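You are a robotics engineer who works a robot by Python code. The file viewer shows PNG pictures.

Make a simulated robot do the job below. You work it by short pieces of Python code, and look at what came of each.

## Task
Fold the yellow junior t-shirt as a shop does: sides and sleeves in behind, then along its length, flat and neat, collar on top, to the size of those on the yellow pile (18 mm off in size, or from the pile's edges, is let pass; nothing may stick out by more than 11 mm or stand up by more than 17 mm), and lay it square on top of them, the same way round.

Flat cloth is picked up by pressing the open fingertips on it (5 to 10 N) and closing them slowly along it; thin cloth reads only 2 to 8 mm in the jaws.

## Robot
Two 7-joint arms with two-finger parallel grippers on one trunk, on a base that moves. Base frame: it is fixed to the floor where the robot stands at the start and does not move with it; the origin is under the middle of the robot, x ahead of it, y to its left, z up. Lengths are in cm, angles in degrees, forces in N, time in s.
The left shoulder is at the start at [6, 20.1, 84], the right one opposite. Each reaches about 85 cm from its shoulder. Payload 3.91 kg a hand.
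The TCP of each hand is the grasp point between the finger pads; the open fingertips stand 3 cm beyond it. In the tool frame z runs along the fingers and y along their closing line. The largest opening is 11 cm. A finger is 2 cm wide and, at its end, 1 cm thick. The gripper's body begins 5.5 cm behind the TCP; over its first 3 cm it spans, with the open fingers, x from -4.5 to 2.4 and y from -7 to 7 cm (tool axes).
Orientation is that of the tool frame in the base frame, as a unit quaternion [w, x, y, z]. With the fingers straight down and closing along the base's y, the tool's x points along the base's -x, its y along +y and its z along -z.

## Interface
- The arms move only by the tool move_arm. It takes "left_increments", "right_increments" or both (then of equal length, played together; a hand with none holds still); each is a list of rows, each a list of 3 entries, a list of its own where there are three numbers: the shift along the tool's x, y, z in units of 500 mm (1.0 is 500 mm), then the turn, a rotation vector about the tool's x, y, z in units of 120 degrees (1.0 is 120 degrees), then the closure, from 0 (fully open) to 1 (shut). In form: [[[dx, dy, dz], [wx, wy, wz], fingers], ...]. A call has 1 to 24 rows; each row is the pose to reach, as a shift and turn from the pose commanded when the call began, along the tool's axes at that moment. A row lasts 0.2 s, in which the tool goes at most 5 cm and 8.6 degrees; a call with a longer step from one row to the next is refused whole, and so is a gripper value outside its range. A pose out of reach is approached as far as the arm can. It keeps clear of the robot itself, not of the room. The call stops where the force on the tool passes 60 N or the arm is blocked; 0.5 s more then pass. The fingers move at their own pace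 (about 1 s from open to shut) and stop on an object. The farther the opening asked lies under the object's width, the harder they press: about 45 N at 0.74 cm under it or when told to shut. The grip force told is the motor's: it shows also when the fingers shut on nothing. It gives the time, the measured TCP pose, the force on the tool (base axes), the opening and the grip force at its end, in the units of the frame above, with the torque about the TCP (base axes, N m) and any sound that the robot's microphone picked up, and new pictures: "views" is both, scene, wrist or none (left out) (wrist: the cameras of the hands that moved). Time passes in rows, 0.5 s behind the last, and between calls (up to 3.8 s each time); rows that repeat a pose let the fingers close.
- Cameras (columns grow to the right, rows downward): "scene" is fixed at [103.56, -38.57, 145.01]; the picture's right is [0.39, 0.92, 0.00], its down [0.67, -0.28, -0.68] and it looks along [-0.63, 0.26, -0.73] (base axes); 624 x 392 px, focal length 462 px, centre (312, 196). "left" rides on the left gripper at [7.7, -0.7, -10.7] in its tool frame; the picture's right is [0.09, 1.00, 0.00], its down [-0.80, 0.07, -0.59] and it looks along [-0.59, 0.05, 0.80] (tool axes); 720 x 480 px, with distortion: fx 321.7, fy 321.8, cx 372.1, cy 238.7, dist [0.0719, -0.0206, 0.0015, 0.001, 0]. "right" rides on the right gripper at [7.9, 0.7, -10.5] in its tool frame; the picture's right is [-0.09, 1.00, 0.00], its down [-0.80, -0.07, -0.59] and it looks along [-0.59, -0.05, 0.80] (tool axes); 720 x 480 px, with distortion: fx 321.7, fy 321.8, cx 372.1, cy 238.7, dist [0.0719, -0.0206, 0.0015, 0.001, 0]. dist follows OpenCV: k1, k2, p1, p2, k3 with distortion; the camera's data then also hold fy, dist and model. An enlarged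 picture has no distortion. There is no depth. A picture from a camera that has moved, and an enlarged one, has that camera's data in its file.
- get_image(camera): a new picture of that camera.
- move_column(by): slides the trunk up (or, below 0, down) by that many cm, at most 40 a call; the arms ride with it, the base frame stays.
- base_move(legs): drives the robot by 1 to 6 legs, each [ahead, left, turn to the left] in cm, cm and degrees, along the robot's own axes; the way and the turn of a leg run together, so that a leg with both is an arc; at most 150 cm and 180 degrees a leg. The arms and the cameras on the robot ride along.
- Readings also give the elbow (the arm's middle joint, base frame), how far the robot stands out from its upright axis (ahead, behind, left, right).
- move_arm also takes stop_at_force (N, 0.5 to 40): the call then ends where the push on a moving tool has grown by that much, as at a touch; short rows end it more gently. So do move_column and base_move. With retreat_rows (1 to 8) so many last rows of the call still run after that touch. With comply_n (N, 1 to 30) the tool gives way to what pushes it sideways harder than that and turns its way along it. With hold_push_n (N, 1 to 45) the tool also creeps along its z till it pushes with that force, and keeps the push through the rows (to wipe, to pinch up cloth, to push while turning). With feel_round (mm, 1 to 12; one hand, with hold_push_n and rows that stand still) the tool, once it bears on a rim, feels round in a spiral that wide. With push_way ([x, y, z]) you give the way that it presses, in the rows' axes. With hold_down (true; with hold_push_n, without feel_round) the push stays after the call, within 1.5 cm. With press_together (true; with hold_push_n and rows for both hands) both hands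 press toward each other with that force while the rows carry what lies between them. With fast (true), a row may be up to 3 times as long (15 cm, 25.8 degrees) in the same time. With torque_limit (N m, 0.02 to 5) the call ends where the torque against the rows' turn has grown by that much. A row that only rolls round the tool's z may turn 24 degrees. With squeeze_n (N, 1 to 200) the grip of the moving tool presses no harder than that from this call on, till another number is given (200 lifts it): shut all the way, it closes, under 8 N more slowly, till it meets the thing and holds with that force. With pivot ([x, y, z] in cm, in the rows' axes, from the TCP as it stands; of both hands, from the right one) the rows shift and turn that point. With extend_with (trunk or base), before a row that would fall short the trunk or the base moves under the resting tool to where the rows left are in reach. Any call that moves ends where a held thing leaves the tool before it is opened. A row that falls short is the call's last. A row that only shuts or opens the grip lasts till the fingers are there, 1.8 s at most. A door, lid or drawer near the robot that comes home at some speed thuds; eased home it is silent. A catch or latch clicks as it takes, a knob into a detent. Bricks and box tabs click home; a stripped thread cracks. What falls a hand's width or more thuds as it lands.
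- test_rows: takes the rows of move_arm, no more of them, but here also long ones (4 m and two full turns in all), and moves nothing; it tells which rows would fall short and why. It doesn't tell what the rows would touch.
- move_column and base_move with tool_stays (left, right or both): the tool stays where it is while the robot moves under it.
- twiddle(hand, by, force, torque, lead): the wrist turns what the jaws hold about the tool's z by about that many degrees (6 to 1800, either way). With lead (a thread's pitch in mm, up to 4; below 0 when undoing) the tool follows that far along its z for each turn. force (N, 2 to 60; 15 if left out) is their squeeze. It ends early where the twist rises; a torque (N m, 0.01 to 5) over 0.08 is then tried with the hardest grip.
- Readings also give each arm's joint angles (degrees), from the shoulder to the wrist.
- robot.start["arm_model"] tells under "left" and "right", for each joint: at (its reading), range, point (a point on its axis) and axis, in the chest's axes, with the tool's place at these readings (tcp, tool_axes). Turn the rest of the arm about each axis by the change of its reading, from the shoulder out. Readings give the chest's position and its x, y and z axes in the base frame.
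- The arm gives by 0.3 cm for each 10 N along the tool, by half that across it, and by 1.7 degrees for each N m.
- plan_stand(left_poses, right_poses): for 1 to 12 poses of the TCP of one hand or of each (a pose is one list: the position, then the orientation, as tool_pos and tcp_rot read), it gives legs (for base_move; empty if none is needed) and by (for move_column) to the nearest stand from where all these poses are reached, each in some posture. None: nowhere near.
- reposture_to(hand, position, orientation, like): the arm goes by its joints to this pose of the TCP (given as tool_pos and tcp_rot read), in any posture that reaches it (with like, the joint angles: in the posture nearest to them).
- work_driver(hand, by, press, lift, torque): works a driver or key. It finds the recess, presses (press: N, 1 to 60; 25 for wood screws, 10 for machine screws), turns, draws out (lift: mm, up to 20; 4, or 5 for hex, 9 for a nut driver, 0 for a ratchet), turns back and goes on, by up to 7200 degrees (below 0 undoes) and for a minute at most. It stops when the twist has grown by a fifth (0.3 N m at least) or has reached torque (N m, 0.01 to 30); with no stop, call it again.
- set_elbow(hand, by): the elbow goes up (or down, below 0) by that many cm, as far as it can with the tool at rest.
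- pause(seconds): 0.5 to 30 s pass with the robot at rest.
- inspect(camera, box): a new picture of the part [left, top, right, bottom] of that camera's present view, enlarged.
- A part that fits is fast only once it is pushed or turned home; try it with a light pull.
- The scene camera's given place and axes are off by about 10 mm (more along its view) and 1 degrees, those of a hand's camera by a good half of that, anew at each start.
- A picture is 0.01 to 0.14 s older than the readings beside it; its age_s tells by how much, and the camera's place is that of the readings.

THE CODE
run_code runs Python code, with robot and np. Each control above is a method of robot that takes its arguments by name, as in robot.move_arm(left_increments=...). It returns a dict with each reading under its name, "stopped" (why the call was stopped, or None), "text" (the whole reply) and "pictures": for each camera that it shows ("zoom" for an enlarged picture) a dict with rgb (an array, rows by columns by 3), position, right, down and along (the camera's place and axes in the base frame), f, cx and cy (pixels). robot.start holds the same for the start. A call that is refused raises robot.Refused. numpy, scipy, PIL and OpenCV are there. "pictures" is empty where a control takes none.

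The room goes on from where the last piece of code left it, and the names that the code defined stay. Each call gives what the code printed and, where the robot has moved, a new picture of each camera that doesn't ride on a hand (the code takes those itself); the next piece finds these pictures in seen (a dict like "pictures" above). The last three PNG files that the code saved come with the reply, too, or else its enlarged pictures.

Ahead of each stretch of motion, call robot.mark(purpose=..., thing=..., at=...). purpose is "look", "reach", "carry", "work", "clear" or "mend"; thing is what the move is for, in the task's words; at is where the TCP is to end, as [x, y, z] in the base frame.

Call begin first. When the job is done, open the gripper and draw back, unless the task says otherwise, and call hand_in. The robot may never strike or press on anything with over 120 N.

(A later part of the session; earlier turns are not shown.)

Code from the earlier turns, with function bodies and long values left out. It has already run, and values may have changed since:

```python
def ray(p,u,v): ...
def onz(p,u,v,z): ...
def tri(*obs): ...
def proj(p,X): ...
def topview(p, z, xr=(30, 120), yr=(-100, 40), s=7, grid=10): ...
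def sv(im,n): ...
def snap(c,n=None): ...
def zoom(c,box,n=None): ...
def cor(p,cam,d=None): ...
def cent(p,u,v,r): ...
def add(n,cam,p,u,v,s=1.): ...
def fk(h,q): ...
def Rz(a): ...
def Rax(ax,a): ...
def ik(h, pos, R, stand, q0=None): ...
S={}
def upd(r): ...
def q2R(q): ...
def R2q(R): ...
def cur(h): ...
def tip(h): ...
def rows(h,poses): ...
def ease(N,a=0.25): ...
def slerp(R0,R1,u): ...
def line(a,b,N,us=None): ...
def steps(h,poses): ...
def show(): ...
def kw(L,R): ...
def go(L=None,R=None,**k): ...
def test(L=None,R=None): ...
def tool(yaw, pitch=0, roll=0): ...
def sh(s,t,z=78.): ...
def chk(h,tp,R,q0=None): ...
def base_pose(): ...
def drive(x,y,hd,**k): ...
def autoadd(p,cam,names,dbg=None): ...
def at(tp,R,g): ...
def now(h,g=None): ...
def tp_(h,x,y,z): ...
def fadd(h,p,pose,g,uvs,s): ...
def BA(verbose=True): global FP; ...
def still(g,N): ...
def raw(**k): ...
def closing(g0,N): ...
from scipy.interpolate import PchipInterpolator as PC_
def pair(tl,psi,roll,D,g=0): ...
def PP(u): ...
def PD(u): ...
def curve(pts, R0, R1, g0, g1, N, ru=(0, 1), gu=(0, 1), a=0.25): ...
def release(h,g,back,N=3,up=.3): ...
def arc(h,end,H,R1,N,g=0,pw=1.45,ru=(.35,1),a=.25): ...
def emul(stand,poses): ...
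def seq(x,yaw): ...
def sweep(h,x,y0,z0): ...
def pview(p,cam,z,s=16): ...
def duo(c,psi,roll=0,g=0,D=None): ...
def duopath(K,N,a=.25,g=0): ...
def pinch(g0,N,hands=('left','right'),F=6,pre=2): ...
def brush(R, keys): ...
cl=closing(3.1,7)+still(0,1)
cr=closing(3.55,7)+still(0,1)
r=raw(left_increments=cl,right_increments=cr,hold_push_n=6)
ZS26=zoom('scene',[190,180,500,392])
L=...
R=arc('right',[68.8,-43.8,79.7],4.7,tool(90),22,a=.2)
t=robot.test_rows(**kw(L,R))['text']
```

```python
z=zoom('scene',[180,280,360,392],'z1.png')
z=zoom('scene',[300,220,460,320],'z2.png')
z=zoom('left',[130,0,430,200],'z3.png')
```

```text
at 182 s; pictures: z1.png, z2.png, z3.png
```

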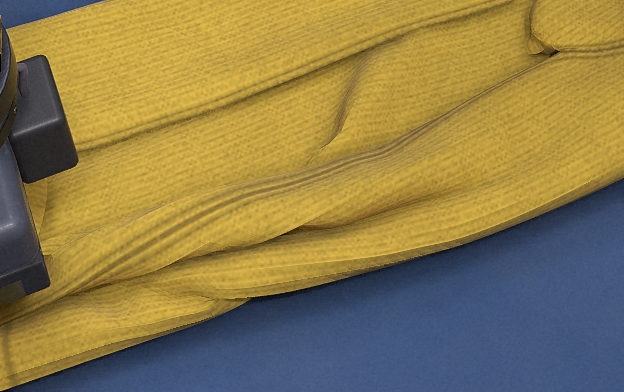

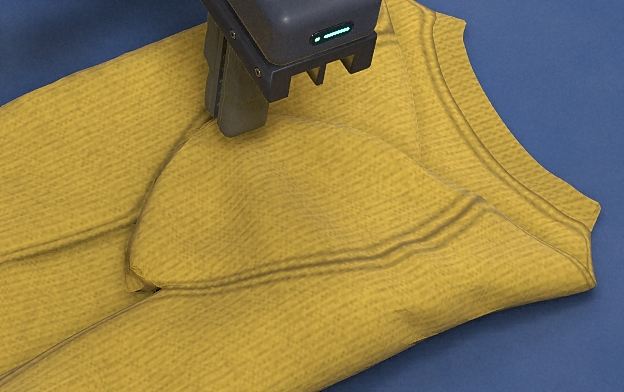

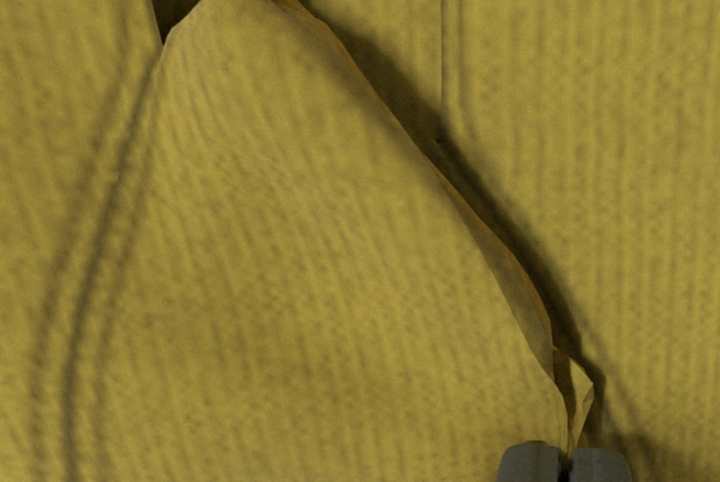

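```python
L=curve([tip('left'),[65,-10.3,85],[72,-9.8,92],[77,-9.5,96],[79,-9.4,97.5]],tool(90),tool(90),0,0,14,a=.3)
R=curve([tip('right'),[70.5,-44.1,81.5],[74.5,-44.8,84.3],[77.5,-45.2,86.5],[79,-45.3,87.5]],tool(90),tool(90),0,0,14,a=.3)
t=robot.test_rows(**kw(L,R))['text'];print(t,steps('left',L),steps('right',R))
if t.startswith('every row'):
    robot.mark(purpose='mend',thing='yellow junior t-shirt (stretch the far flap)',at=L[-1][0].tolist())
    go(L,R)
    L34=snap('left','l.png');R34=snap('right','r.png');z=zoom('scene',[150,180,480,392],'z1.png')
```

```text
every row is in reach (np.float64(2.2497815646752257), np.float64(0.22921742682829918)) (np.float64(1.2113304918924204), np.float64(0.22921742682830823))
t 185.3 stopped None base [25.72, -19.88, 7.4] chest [25.67, -20.17, 112.11]
left [ 79.    -9.45 100.48] tip [79.   -9.44 97.48] z [-0.  0. -1.] y [-1. -0.  0.] F [-0.5, 0.0, -0.7] open 0.17 grip 44.6 q [-42.1, 57.5, -38.0, 74.3, 13.5, 62.0, 92.9] elbow [51.2, -8.2, 135.8]
right [ 79.08 -45.4   90.48] tip [ 79.08 -45.41  87.48] z [-0. -0. -1.] y [-1.    0.01 -0.  ] F [-0.6, 0.4, -0.4] open 0.32 grip 45.5 q [24.0, 43.2, 13.5, 91.9, -40.3, 47.9, -68.4] elbow [57.2, -53.6, 132.1]
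["left joints allow a turn about the tool's z of: [300.0, -100.0]", "right joints allow a turn about the tool's z of: [310.0, -120.0]"]
at 186 s; pictures: scene, l.png, r.png, z1.png
```

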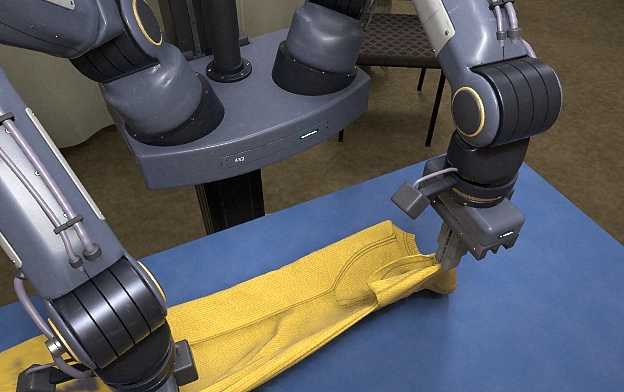

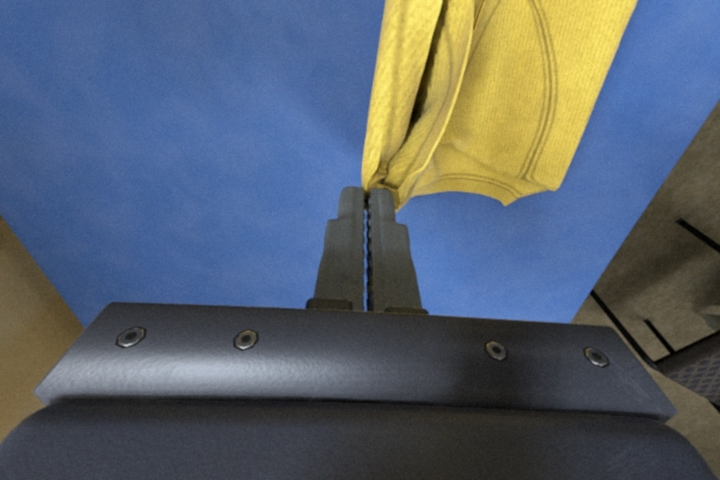

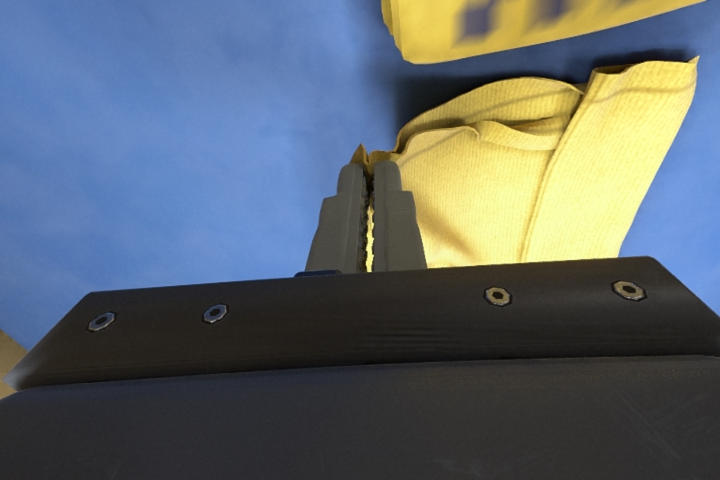

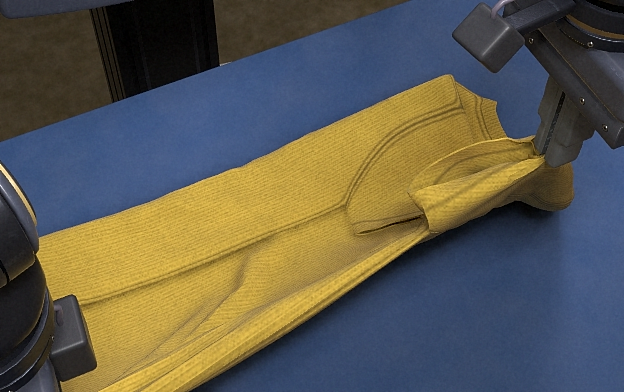

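```python
z=zoom('right',[540,30,720,170],'z1.png')
z=zoom('right',[380,50,620,270],'z2.png')
```

```text
at 186 s; pictures: z1.png, z2.png
```

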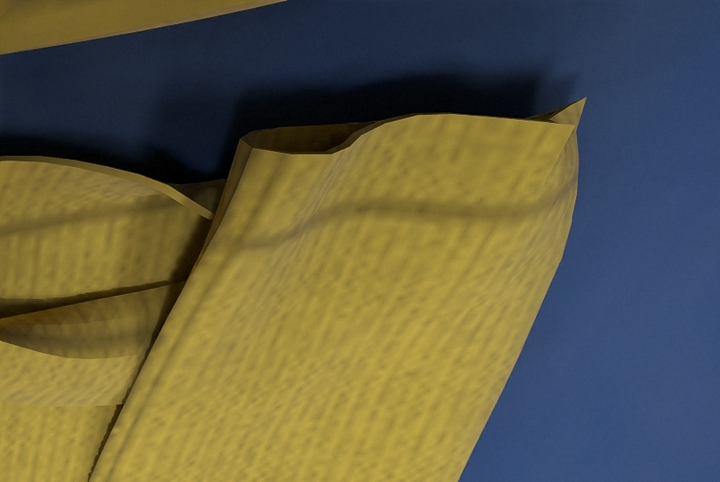

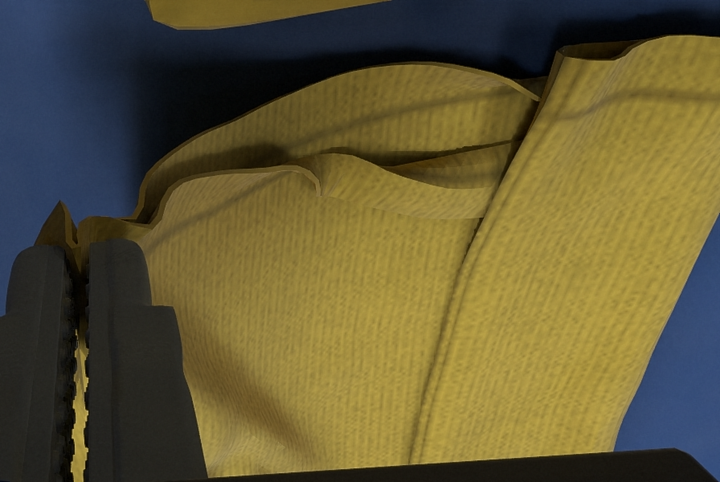

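```python
def roll90(a): return Rax([0,1,0],-a)@tool(90)
def kpath(K,N,a=.25,g=0,ref=None):
    K=np.array(K,float);Kr=K if ref is None else np.array(ref,float)
    d=np.r_[0,np.cumsum(np.linalg.norm(np.diff(Kr[:,:3],axis=0),axis=1))];f=PC_(d/d[-1],K)
    return [at(v[:3],roll90(v[3]),g) for v in f(np.minimum(ease(N,a),1))]
KL=[[*tip('left'),0],[80,-7.8,108,8],[84,-5.6,121,24],[90,-4,130,40],[96,-3.3,132.5,50]]
KR=[[*tip('right'),0],[80,-43.6,97.5,8],[84,-41.1,109.5,24],[90,-39.2,117.7,40],[96,-38.4,120,50]]
L=kpath(KL,20);R=kpath(KR,20,ref=KL)
KL2=[[96,-3.3,132.5,50],[91,-3.2,128.5,47],[80,-3,118,38],[68,-2.8,105.5,27],[59,-2.7,95,18],[54,-2.7,88,12]]
KR2=[[96,-38.4,120,50],[91,-38.4,116.5,47],[80,-38.5,106.5,38],[68,-38.5,94.5,27],[60.5,-38.5,85,18],[57.5,-38.5,80.5,12]]
L2_=kpath(KL2,24,a=.2);R2_=kpath(KR2,24,a=.2,ref=KL2)
t=robot.test_rows(**kw(L[1::2]+L2_[1::2],R[1::2]+R2_[1::2]))['text'];print(t,steps('left',L),steps('right',R))
print([round(float(np.linalg.norm((a[0]+3*a[1][:,2])-(b[0]+3*b[1][:,2]))),1) for a,b in zip(L+L2_,R+R2_)])
```

```text
every row is in reach (np.float64(2.5444343235527627), np.float64(3.8842549504259765)) (np.float64(2.412843355701377), np.float64(3.8842549504259765))
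[37.3, 37.3, 37.3, 37.3, 37.3, 37.3, 37.3, 37.3, 37.3, 37.3, 37.3, 37.3, 37.3, 37.3, 37.3, 37.3, 37.3, 37.3, 37.3, 37.3, 37.2, 37.2, 37.2, 37.2, 37.2, 37.2, 37.3, 37.3, 37.3, 37.3, 37.3, 37.4, 37.4, 37.4, 37.4, 37.4, 37.4, 37.3, 37.2, 37.1, 37.0, 36.9, 36.8, 36.7]
at 186 s; pictures: scene
```

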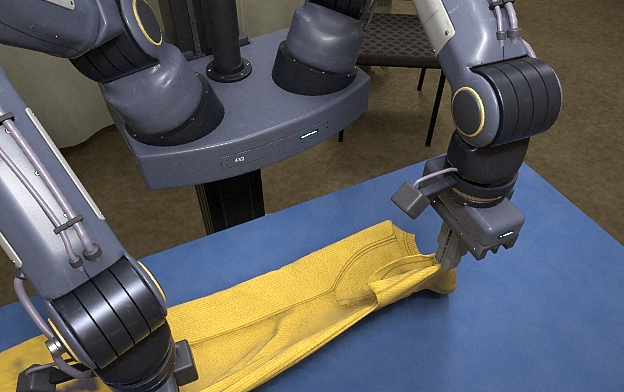

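```python
robot.mark(purpose='mend',thing='yellow junior t-shirt (lay it out afresh)',at=L[-1][0].tolist())
go(L,R)
L35=snap('left','l.png');R35=snap('right','r.png')
```

```text
t 190.6 stopped None base [25.72, -19.88, 7.4] chest [25.65, -20.13, 112.02]
left [ 93.62  -3.12 134.44] tip [ 95.92  -3.13 132.52] z [ 0.77 -0.   -0.64] y [-0.64  0.   -0.77] F [-0.1, -0.1, -0.7] open 0.15 grip 45.2 q [-40.0, 44.1, -42.6, 42.3, 8.3, 54.1, 90.3] elbow [47.3, -2.8, 140.0]
right [ 93.65 -38.49 121.95] tip [ 95.95 -38.48 120.02] z [ 0.77  0.   -0.64] y [-0.64  0.   -0.77] F [-0.5, 1.0, 0.0] open 0.32 grip 44.7 q [8.6, 23.9, 18.5, 81.0, -56.3, 36.0, -51.8] elbow [49.0, -49.9, 140.4]
["left joints allow a turn about the tool's z of: [280.0, -90.0]", "right joints allow a turn about the tool's z of: [300.0, -120.0]"]
at 192 s; pictures: scene, l.png, r.png
```

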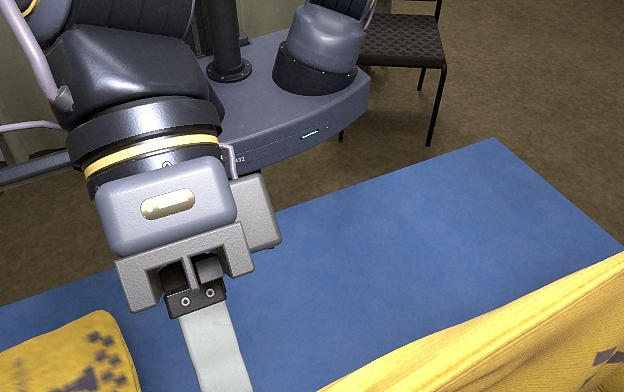

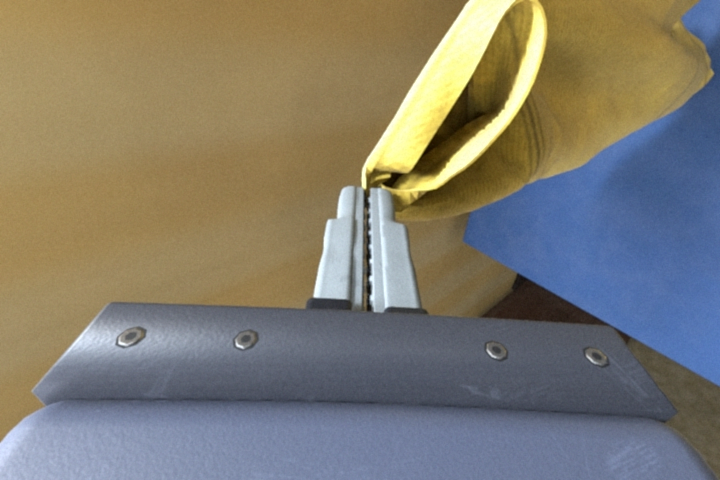

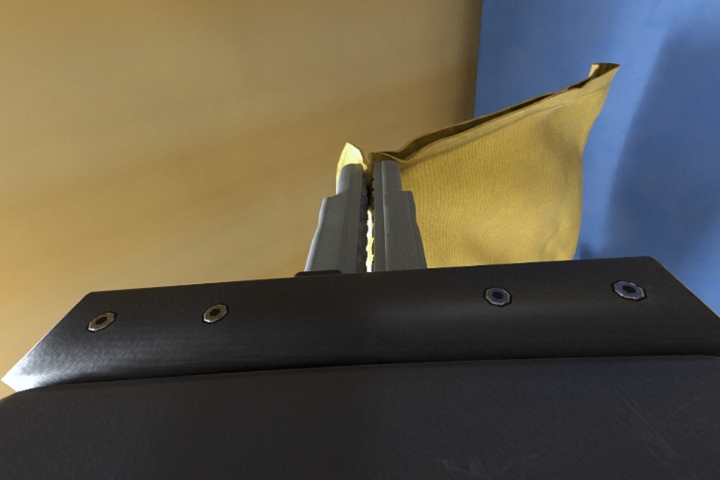

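```python
go(L2_,R2_)
L36=snap('left','l.png');R36=snap('right','r.png');z=zoom('scene',[170,170,560,392],'z1.png')
```

```text
t 198.1 stopped None base [25.72, -19.88, 7.4] chest [25.57, -20.13, 112.04]
left [53.32 -2.93 90.95] tip [53.95 -2.94 88.02] z [ 0.21 -0.   -0.98] y [-0.98 -0.   -0.21] F [-0.1, 0.2, 0.1] open 0.15 grip 45.1 q [-46.3, 39.5, -34.1, 143.6, 2.8, -3.7, 97.5] elbow [44.1, -3.0, 141.9]
right [ 56.84 -38.44  83.47] tip [ 57.47 -38.44  80.54] z [ 0.21 -0.   -0.98] y [-0.98 -0.   -0.21] F [-0.2, 0.3, 0.2] open 0.3 grip 45.2 q [22.9, 47.2, 9.8, 143.9, -138.7, 37.5, 39.0] elbow [58.8, -53.0, 130.4]
["left joints allow a turn about the tool's z of: [360.0, -150.0]", "right joints allow a turn about the tool's z of: [50.0, -230.0]"]
at 199 s; pictures: scene, l.png, r.png, z1.png
```

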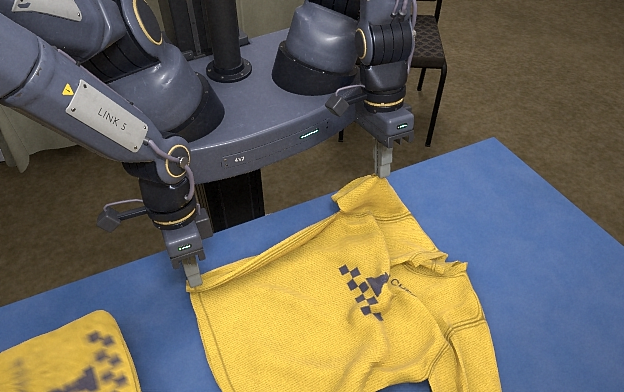

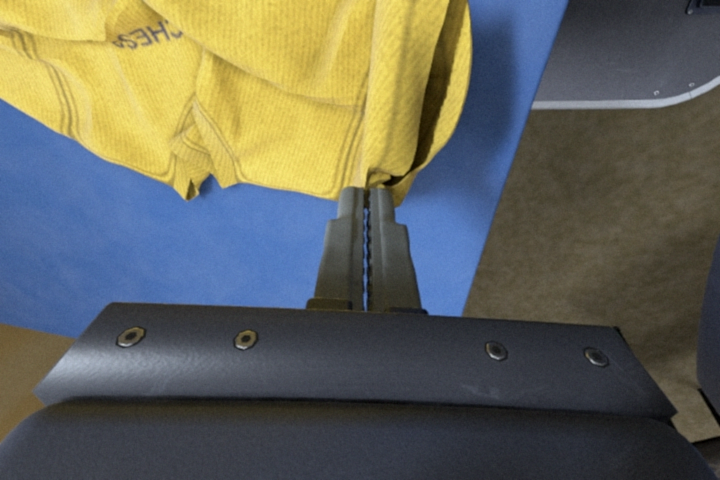

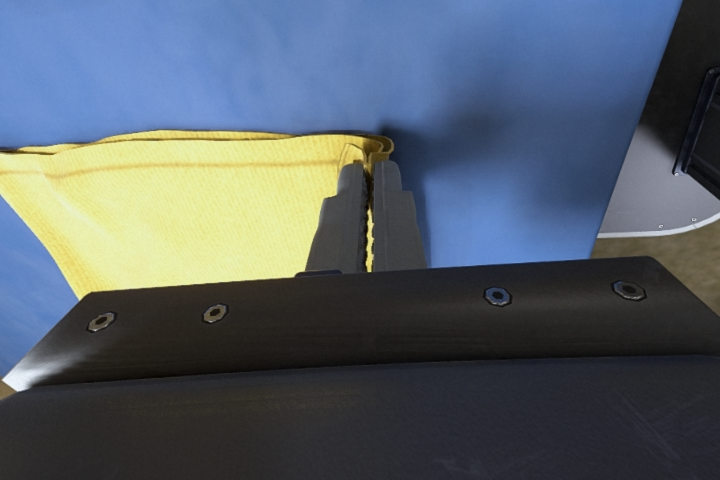

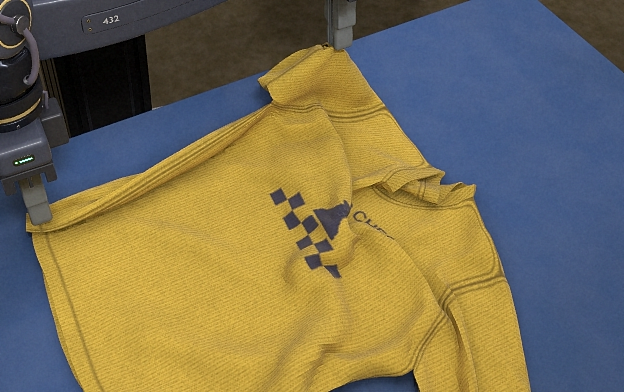

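```python
tl,tr=tip('left'),tip('right');Rl,Rr=cur('left')[1],cur('right')[1]
L=[at(tl+[0,0,-1],Rl,0),at(tl+[0,0,-2.5],Rl,0),at(tl+[0,0,-3],Rl,3),at(tl+[0,0,-3],Rl,3)]
R=[at(tr,Rr,0),at(tr,Rr,0),at(tr+[0,0,.3],Rr,3),at(tr+[0,0,.3],Rr,3)]
L+=curve([tl+[0,0,-3],tl+[0,0,3],[62,-1.5,95],[73,1,94],[78,2,90]],Rl,tool(90),3,4.6,16,gu=(.3,.32))
R+=curve([tr+[0,0,.3],tr+[-.3,0,5],[63,-38.3,92],[75,-38,93],[81,-38,90]],Rr,tool(90),3,4.6,16,gu=(.3,.32))
t=robot.test_rows(**kw(L,R))['text'];print(t,steps('left',L),steps('right',R))
if t.startswith('every row'):
    robot.mark(purpose='mend',thing='yellow junior t-shirt (first fold again)',at=L[-1][0].tolist())
    go(L,R)
    L37=snap('left','l.png');R37=snap('right','r.png')
    a=topview(cor(L37,'left'),78.5,xr=(62,98),yr=(-8,14),s=20,grid=2);b=topview(cor(R37,'right'),78.4,xr=(62,98),yr=(-46,-20),s=20,grid=2)
    sv(np.hstack([a,b]),'t2.png')
```

```text
every row is in reach (np.float64(3.0872983415874797), np.float64(0.9263387044725446)) (np.float64(2.850360669179212), np.float64(0.9194387780306612))
t 203.0 stopped None base [25.72, -19.88, 7.4] chest [25.68, -20.11, 112.08]
left [78.06  1.98 92.94] tip [78.05  1.98 89.94] z [-0. -0. -1.] y [-1. -0.  0.] F [-0.2, 0.1, 0.1] open 4.56 grip 0.0 q [-25.1, 55.8, -31.2, 81.8, 7.3, 49.2, 83.6] elbow [54.4, -0.6, 134.0]
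right [ 81.04 -38.06  92.94] tip [ 81.04 -38.06  89.94] z [-0.  0. -1.] y [-1. -0.  0.] F [-0.4, 0.0, 0.0] open 4.62 grip 0.1 q [14.9, 45.3, 14.8, 87.9, -39.1, 53.1, -61.5] elbow [58.8, -50.1, 132.3]
["left joints allow a turn about the tool's z of: [300.0, -120.0]", "right joints allow a turn about the tool's z of: [300.0, -120.0]"]
at 203 s; pictures: scene, l.png, r.png, t2.png
```

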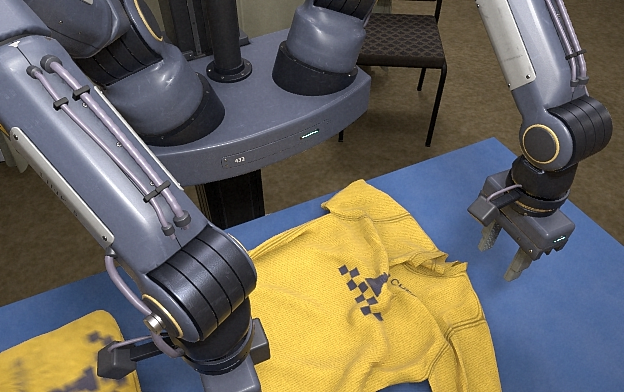

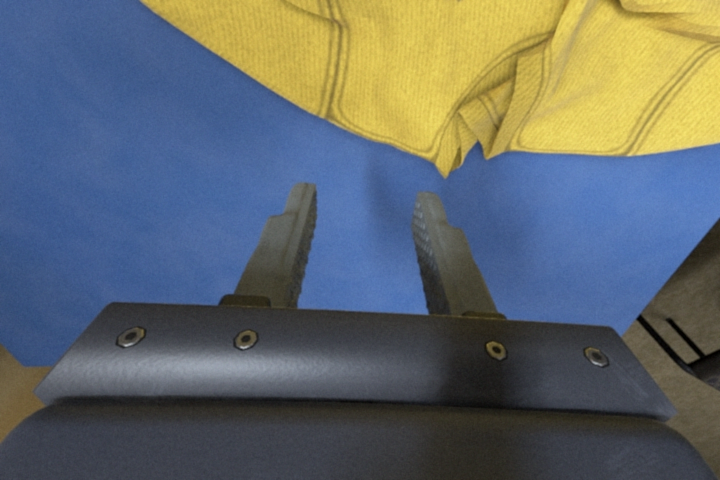

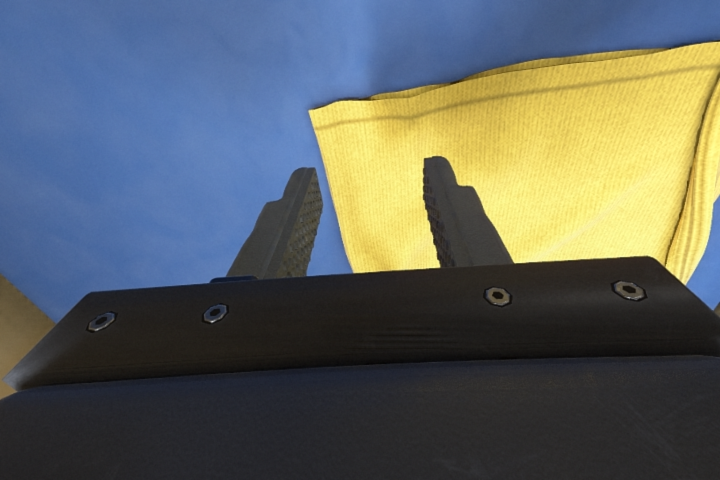

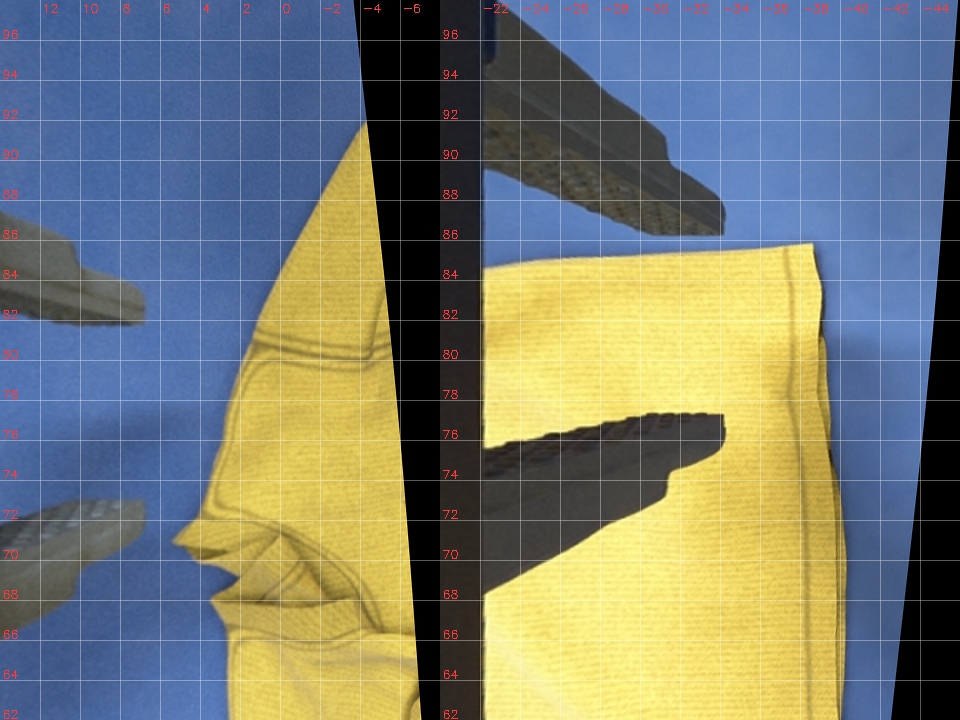

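```python
z=zoom('right',[290,70,440,170],'z1.png')
z=zoom('right',[300,150,450,275],'z2.png')
z=zoom('left',[290,20,540,190],'z3.png')
```

```text
at 203 s; pictures: z1.png, z2.png, z3.png
```

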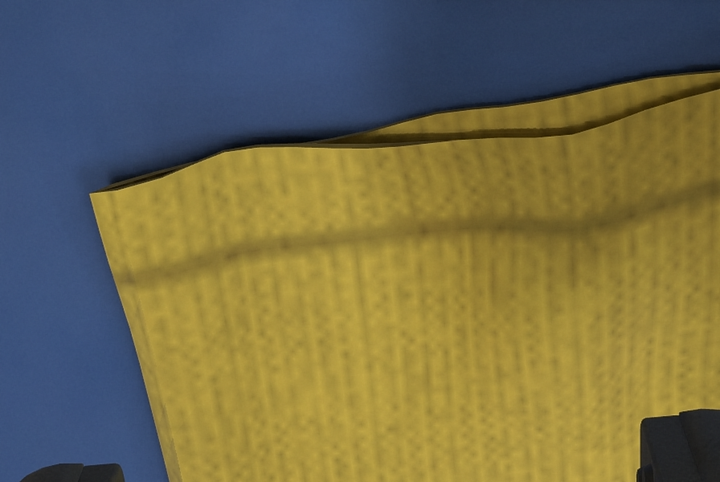

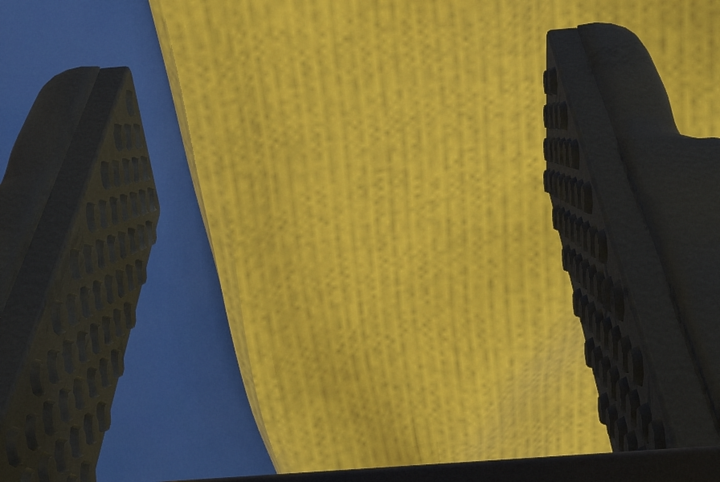

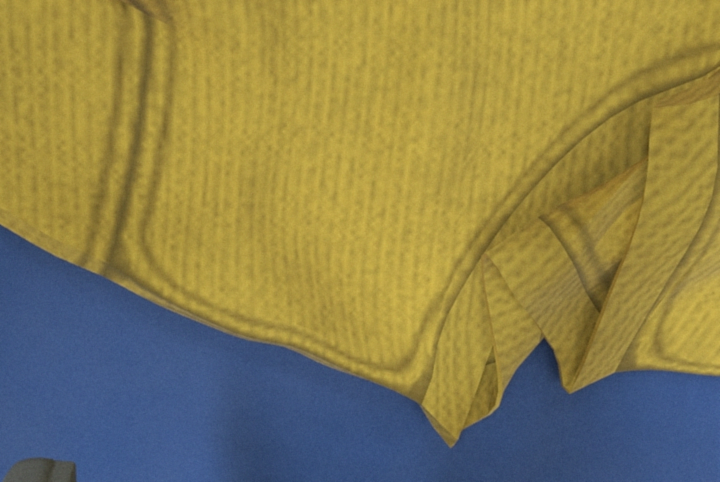

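```python
go(line(now('left',4.6),at([75.6,0.5,78.9],tool(93.7),4.6),6),line(now('right',4.6),at([77.7,-37.8,78.9],tool(94.5),4.6),6))
raw(left_increments=still(4.6,6),right_increments=still(4.6,6),hold_push_n=7)
ZL16=zoom('left',[230,100,520,293],'z1.png');ZR17=zoom('right',[170,90,480,297],'z2.png')
```

```text
t 205.2 stopped None base [25.72, -19.88, 7.4] chest [25.68, -20.12, 112.08]
left [75.57  0.52 81.92] tip [75.57  0.53 78.92] z [-0.  0. -1.] y [-1.   -0.07  0.  ] F [-0.5, 0.4, 0.1] open 4.56 grip 0.2 q [-22.1, 67.1, -28.6, 85.9, 11.2, 33.8, 86.0] elbow [58.1, -2.0, 128.5]
right [ 77.72 -37.92  81.91] tip [ 77.72 -37.92  78.91] z [ 0. -0. -1.] y [-1.   -0.07  0.  ] F [-0.4, 0.2, 0.0] open 4.62 grip 0.1 q [15.4, 55.6, 8.1, 93.6, -47.6, 36.9, -57.5] elbow [62.4, -49.1, 127.5]
["left joints allow a turn about the tool's z of: [310.0, -120.0]", "right joints allow a turn about the tool's z of: [310.0, -130.0]"]
t 206.7 stopped None base [25.72, -19.88, 7.4] chest [25.56, -20.13, 112.09]
left [75.59  0.53 81.25] tip [75.59  0.54 78.25] z [-0.  0. -1.] y [-1.   -0.07  0.  ] F [-1.5, 0.1, 7.7] open 4.56 grip 0.0 q [-21.5, 68.1, -28.4, 85.2, 11.4, 33.3, 85.8] elbow [58.5, -1.9, 127.9]
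right [ 77.73 -37.91  81.27] tip [ 77.73 -37.91  78.27] z [ 0. -0. -1.] y [-1.   -0.07  0.  ] F [-1.4, -0.4, 7.6] open 4.62 grip 0.1 q [15.3, 56.7, 7.7, 93.0, -48.0, 36.3, -57.3] elbow [62.7, -49.0, 127.0]
at 207 s; pictures: scene, z1.png, z2.png
```

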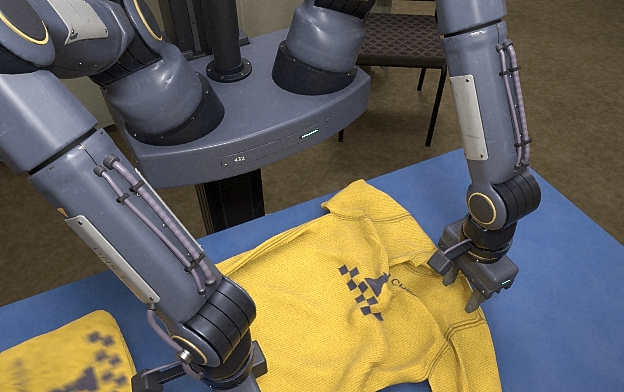

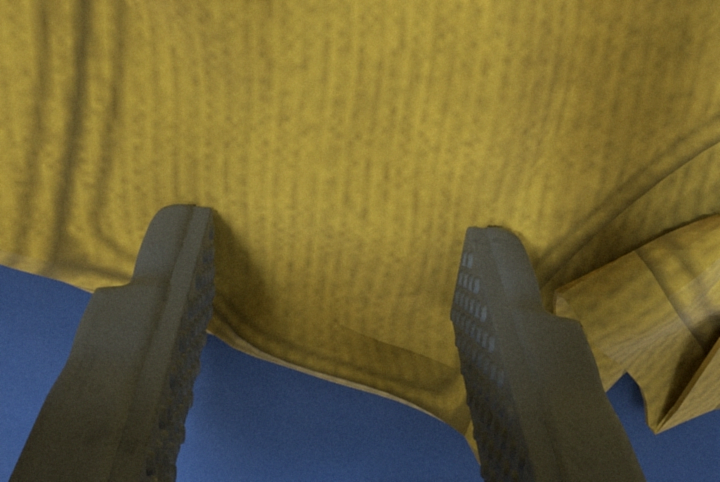

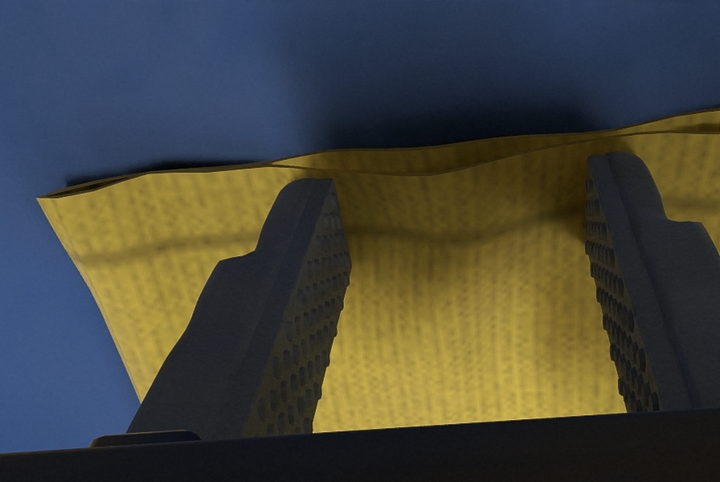

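```python
pinch(4.6,11,F=7,pre=0)
if 0.2<S['left_opening']<0.5 and 0.2<S['right_opening']<0.5:
    def kp(K,N,a=.25,ref=None,g=0):
        K=np.array(K,float);Kr=K if ref is None else np.array(ref,float)
        d=np.r_[0,np.cumsum(np.linalg.norm(np.diff(Kr[:,:3],axis=0),axis=1))];f=PC_(d/d[-1],K)
        return [at(v[:3],Rax([0,1,0],-v[3])@tool(v[4]),g) for v in f(np.minimum(ease(N,a),1))]
    KL=[[*tip('left'),0,93.7],[76.2,2.2,85,0,93],[80,4.6,98,9,92],[88,5.6,111,23,90.7],[99,5.8,117.5,35,90]]
    KR=[[*tip('right'),0,94.5],[78,-38,85,0,93],[81.2,-38,98,9,92],[88.5,-37.6,111,23,90.7],[99,-37.5,117.5,35,90]]
    L=kp(KL,22);R=kp(KR,22,ref=KL)
    t=robot.test_rows(**kw(L,R))['text'];print(t,steps('left',L),steps('right',R))
    if t.startswith('every row'):
        robot.mark(purpose='mend',thing='yellow junior t-shirt (first fold again)',at=L[-1][0].tolist())
        go(L,R)
        L38=snap('left','l.png');R38=snap('right','r.png')
```

```text
t 212.5 stopped None base [25.72, -19.88, 7.4] chest [25.59, -20.12, 112.08]
left [75.61  0.58 81.26] tip [75.61  0.58 78.26] z [ 0.  0. -1.] y [-1.   -0.06 -0.  ] F [-1.4, -0.1, 7.1] open 0.4 grip 45.0 q [-21.5, 68.0, -28.3, 85.4, 11.4, 33.1, 85.6] elbow [58.4, -1.9, 127.9]
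right [ 77.75 -37.86  81.28] tip [ 77.77 -37.85  78.28] z [ 0.01  0.   -1.  ] y [-1.   -0.07 -0.01] F [-0.2, 0.5, 6.8] open 0.32 grip 44.9 q [15.3, 56.5, 7.6, 93.3, -48.1, 35.8, -57.1] elbow [62.7, -49.0, 127.1]
every row is in reach (np.float64(2.7320935584181965), np.float64(2.621576007985358)) (np.float64(2.6747265254558394), np.float64(2.621576007985358))
t 217.4 stopped None base [25.72, -19.88, 7.4] chest [25.71, -20.09, 112.08]
left [ 97.26   5.7  119.7 ] tip [ 98.97   5.69 117.24] z [ 0.57 -0.   -0.82] y [-0.82  0.   -0.57] F [-0.4, -0.4, -0.1] open 0.4 grip 44.9 q [-20.3, 53.7, -31.4, 36.1, 9.4, 60.1, 82.0] elbow [54.3, 1.99, 134.1]
right [ 97.57 -37.39 119.46] tip [ 99.28 -37.39 116.99] z [ 0.57  0.   -0.82] y [-0.82 -0.   -0.57] F [-0.3, 1.0, 0.2] open 0.32 grip 45.3 q [4.4, 37.8, 17.0, 57.3, -42.3, 56.9, -68.4] elbow [55.8, -47.1, 136.6]
["left joints allow a turn about the tool's z of: [270.0, -100.0]", "right joints allow a turn about the tool's z of: [280.0, -110.0]"]
at 218 s; pictures: scene, l.png, r.png
```

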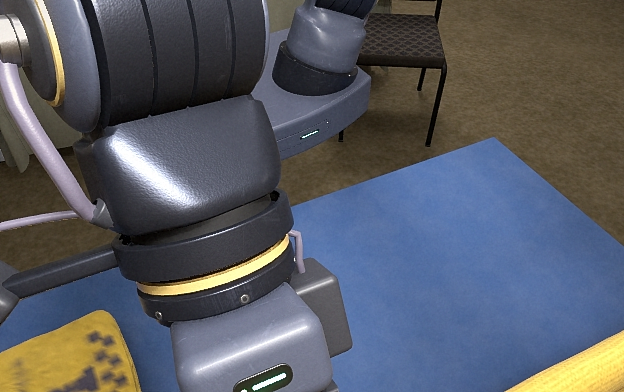

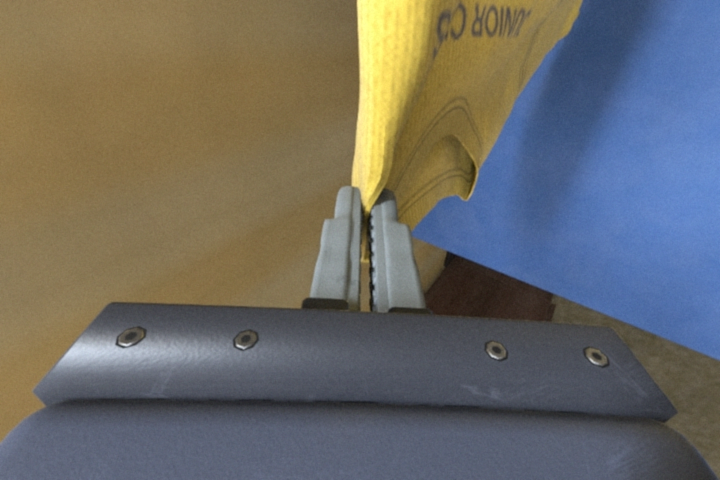

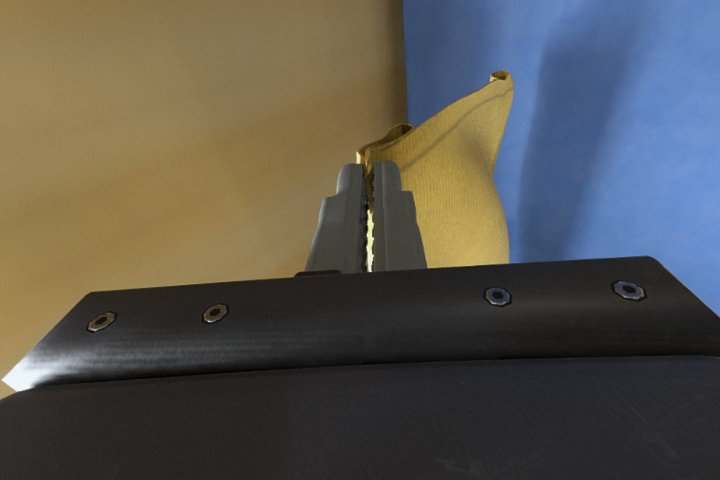

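```python
L=[at(tip('left')+[0,.35*u,0],cur('left')[1],0) for u in (.5,1,1)];R=[at(tip('right')+[-.3*u,-.35*u,.2*u],cur('right')[1],0) for u in (.5,1,1)]
go(L,R)
L39=snap('left','l.png');R39=snap('right','r.png')
```

```text
t 219.0 stopped None base [25.72, -19.88, 7.4] chest [25.71, -20.09, 112.08]
left [ 97.31   6.09 119.68] tip [ 99.02   6.08 117.22] z [ 0.57 -0.   -0.82] y [-0.82  0.   -0.57] F [-0.1, -1.3, -0.2] open 0.4 grip 45.2 q [-19.7, 53.8, -31.2, 35.5, 9.6, 60.4, 81.6] elbow [54.4, 2.3, 134.0]
right [ 97.23 -37.76 119.7 ] tip [ 98.94 -37.75 117.23] z [ 0.57  0.   -0.82] y [-0.82 -0.   -0.57] F [-0.2, 2.2, -0.2] open 0.32 grip 45.4 q [4.9, 37.0, 17.2, 58.1, -42.0, 56.7, -68.7] elbow [55.5, -47.4, 136.9]
["left joints allow a turn about the tool's z of: [270.0, -100.0]", "right joints allow a turn about the tool's z of: [280.0, -110.0]"]
at 220 s; pictures: scene, l.png, r.png
```

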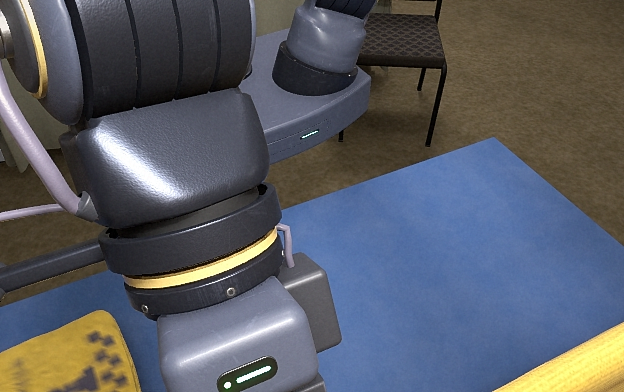

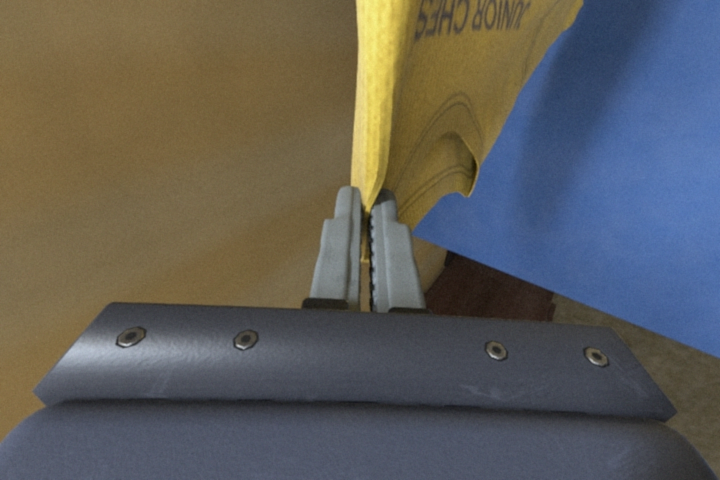

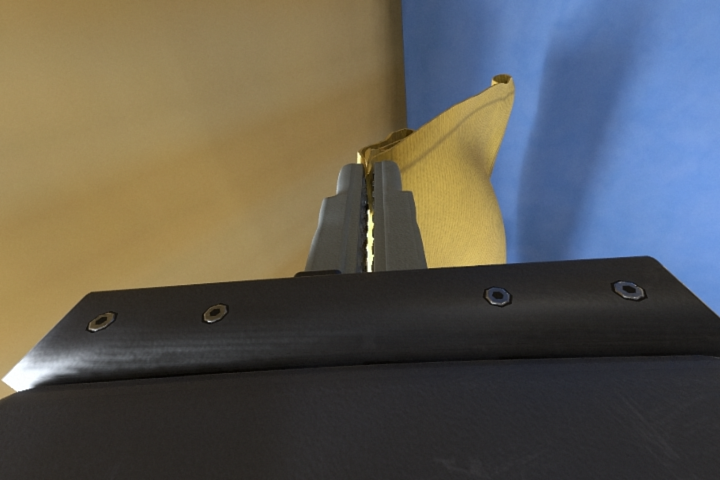

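```python
base=[[99,117.25,35],[94,114.2,34],[84,105.5,30],[73.5,95.5,27],[63,84.8,26],[57,79.5,26]]
KL=[[x,6.0,z,r,90] for x,z,r in base];KR=[[x,-37.65,z,r,90] for x,z,r in base]
L=kp(KL,24,a=.2);R=kp(KR,24,a=.2)
t=robot.test_rows(**kw(L,R))['text'];print(t,steps('left',L),steps('right',R))
if t.startswith('every row'):
    robot.mark(purpose='mend',thing='yellow junior t-shirt (first fold again)',at=L[-1][0].tolist())
    go(L,R)
    L40=snap('left');R40=snap('right','r.png');ZS28=zoom('scene',[170,180,520,392],'z1.png')
    sv(topview(cor(ZS28,'scene'),78.5,xr=(50,96),yr=(-44,14),s=16,grid=2),'t1.png')
```

```text
right hand would fall short: row 23, 24 (row 23: the arm would meet the robot's body; short by 0.6 cm and 0.0 degrees; the last pose is in reach with the trunk moved by -25.0 cm; with extend_with the robot looks for a place from which the rows are in reach) (np.float64(2.7524558700448973), np.float64(0.9306746596432747)) (np.float64(2.7524558700448973), np.float64(0.9306746596432747))
at 220 s; pictures: scene
```

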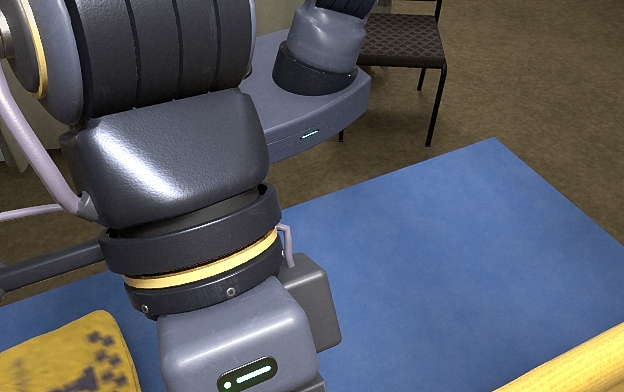

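```python
base=[[99,117.25,35],[95,114.2,34],[85,105.5,29],[74.3,95.5,23],[63.6,84.8,18],[57.5,79.45,16]]
KL=[[x,6.0,z,r,90] for x,z,r in base];KR=[[x,-37.65,z,r,90] for x,z,r in base]
L=kp(KL,24,a=.2);R=kp(KR,24,a=.2)
t=robot.test_rows(**kw(L,R))['text'];print(t,steps('left',L),steps('right',R))
if t.startswith('every row'):
    robot.mark(purpose='mend',thing='yellow junior t-shirt (first fold again)',at=L[-1][0].tolist())
    go(L,R)
    L40=snap('left');R40=snap('right','r.png');ZS28=zoom('scene',[170,180,520,392],'z1.png')
    sv(topview(cor(ZS28,'scene'),78.5,xr=(50,96),yr=(-44,14),s=16,grid=2),'t1.png')
```

```text
every row is in reach (np.float64(2.6969620193313966), np.float64(1.1628858036271046)) (np.float64(2.6969620193313966), np.float64(1.1628858036271046))
t 224.8 stopped None base [25.72, -19.88, 7.4] chest [25.59, -20.1, 112.1]
left [56.71  5.97 82.23] tip [57.55  5.97 79.35] z [ 0.28  0.   -0.96] y [-0.96  0.   -0.28] F [0.0, -0.4, 0.3] open 0.38 grip 44.7 q [-3.4, 50.7, -18.6, 135.3, 2.3, -23.4, 71.0] elbow [53.8, 9.9, 132.8]
right [ 56.61 -37.45  82.4 ] tip [ 57.44 -37.45  79.52] z [ 0.28  0.   -0.96] y [-0.96  0.   -0.28] F [0.1, 1.3, 0.4] open 0.32 grip 45.2 q [22.2, 53.3, 9.2, 145.2, -148.1, 46.1, 48.8] elbow [61.0, -52.4, 127.6]
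["left joints allow a turn about the tool's z of: [350.0, -220.0]", "right joints allow a turn about the tool's z of: [40.0, -220.0]"]
at 225 s; pictures: scene, r.png, z1.png, t1.png
```

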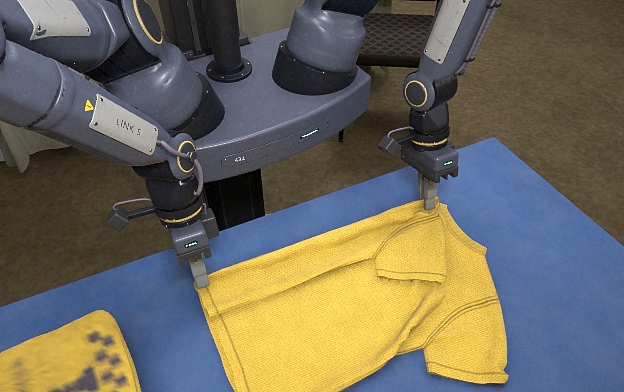

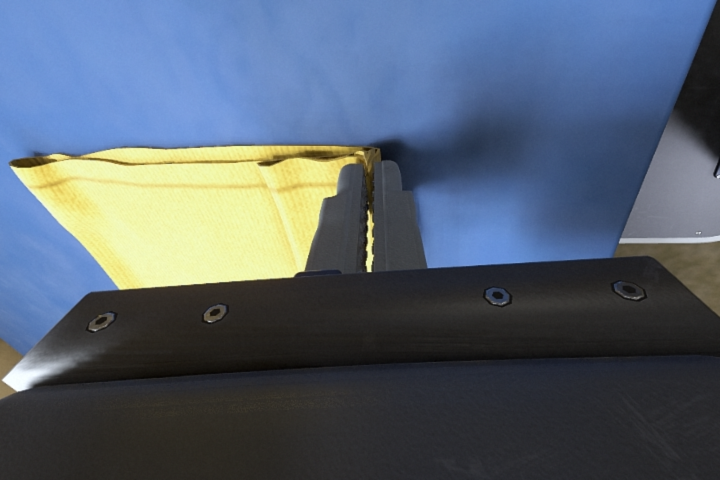

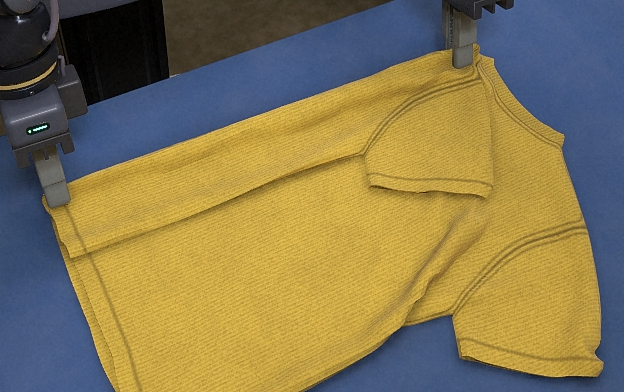

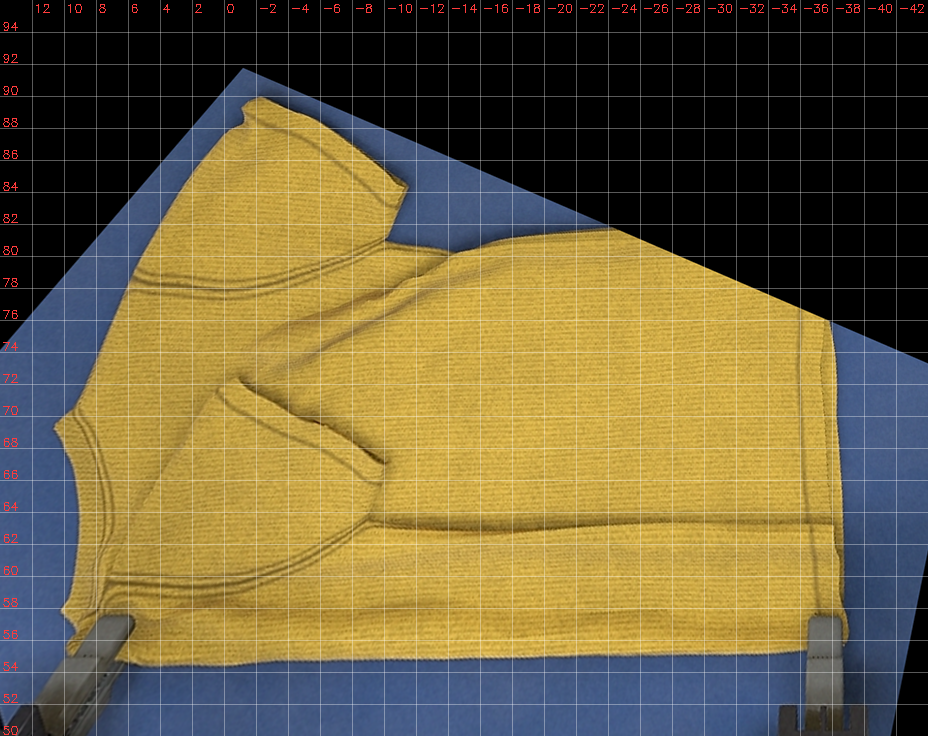

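```python
L,tl=release('left',2.4,[-.5,0,3.3]);R,tr=release('right',2.4,[-.5,0,3.3])
L=[L[0]]+L;R=[R[0]]+R
L+=curve([tl,tl+[.5,0,4],[68,2,93],[81,-1.5,92],[86.5,-2.8,87]],cur('left')[1],tool(90),2.4,3.5,16,gu=(.1,.12),a=.15)
R+=curve([tr,tr+[.5,0,4],[66,-37,93],[76,-36.6,92],[80.3,-36.4,87]],cur('right')[1],tool(90),2.4,3.5,16,gu=(.1,.12),a=.15)
t=robot.test_rows(**kw(L,R))['text'];print(t,steps('left',L),steps('right',R))
if t.startswith('every row'):
    robot.mark(purpose='mend',thing='yellow junior t-shirt (second side again)',at=L[-1][0].tolist())
    go(L,R)
    L41=snap('left','l.png');R41=snap('right','r.png');ZS29=zoom('scene',[230,180,520,392])
    a=topview(cor(L41,'left'),78.5,xr=(52,94),yr=(-12,13),s=15,grid=2);b=topview(cor(R41,'right'),78.4,xr=(52,94),yr=(-43,-20),s=15,grid=2);c=topview(cor(ZS29,'scene'),78.6,xr=(52,94),yr=(-32,13),s=15,grid=2)
    sv(np.hstack([a,b,c]),'t2.png')
```

```text
every row is in reach (np.float64(3.183344799880527), np.float64(1.1453698781903665)) (np.float64(2.5889589263039214), np.float64(1.1229328802707654))
t 229.8 stopped None base [25.72, -19.88, 7.4] chest [25.68, -20.13, 112.13]
left [86.52 -2.83 89.96] tip [86.51 -2.83 86.96] z [-0. -0. -1.] y [-1. -0.  0.] F [-0.3, 0.2, -0.1] open 3.48 grip 0.0 q [-24.0, 73.0, -33.4, 54.7, 14.0, 60.7, 86.9] elbow [59.1, -4.3, 125.9]
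right [ 80.33 -36.47  89.88] tip [ 80.33 -36.48  86.88] z [-0. -0. -1.] y [-1.  0.  0.] F [-0.7, 0.1, 0.0] open 3.51 grip 0.1 q [11.7, 48.6, 10.9, 89.4, -39.6, 48.2, -58.4] elbow [60.2, -48.4, 131.4]
["left joints allow a turn about the tool's z of: [290.0, -100.0]", "right joints allow a turn about the tool's z of: [300.0, -130.0]"]
at 230 s; pictures: scene, l.png, r.png, t2.png
```

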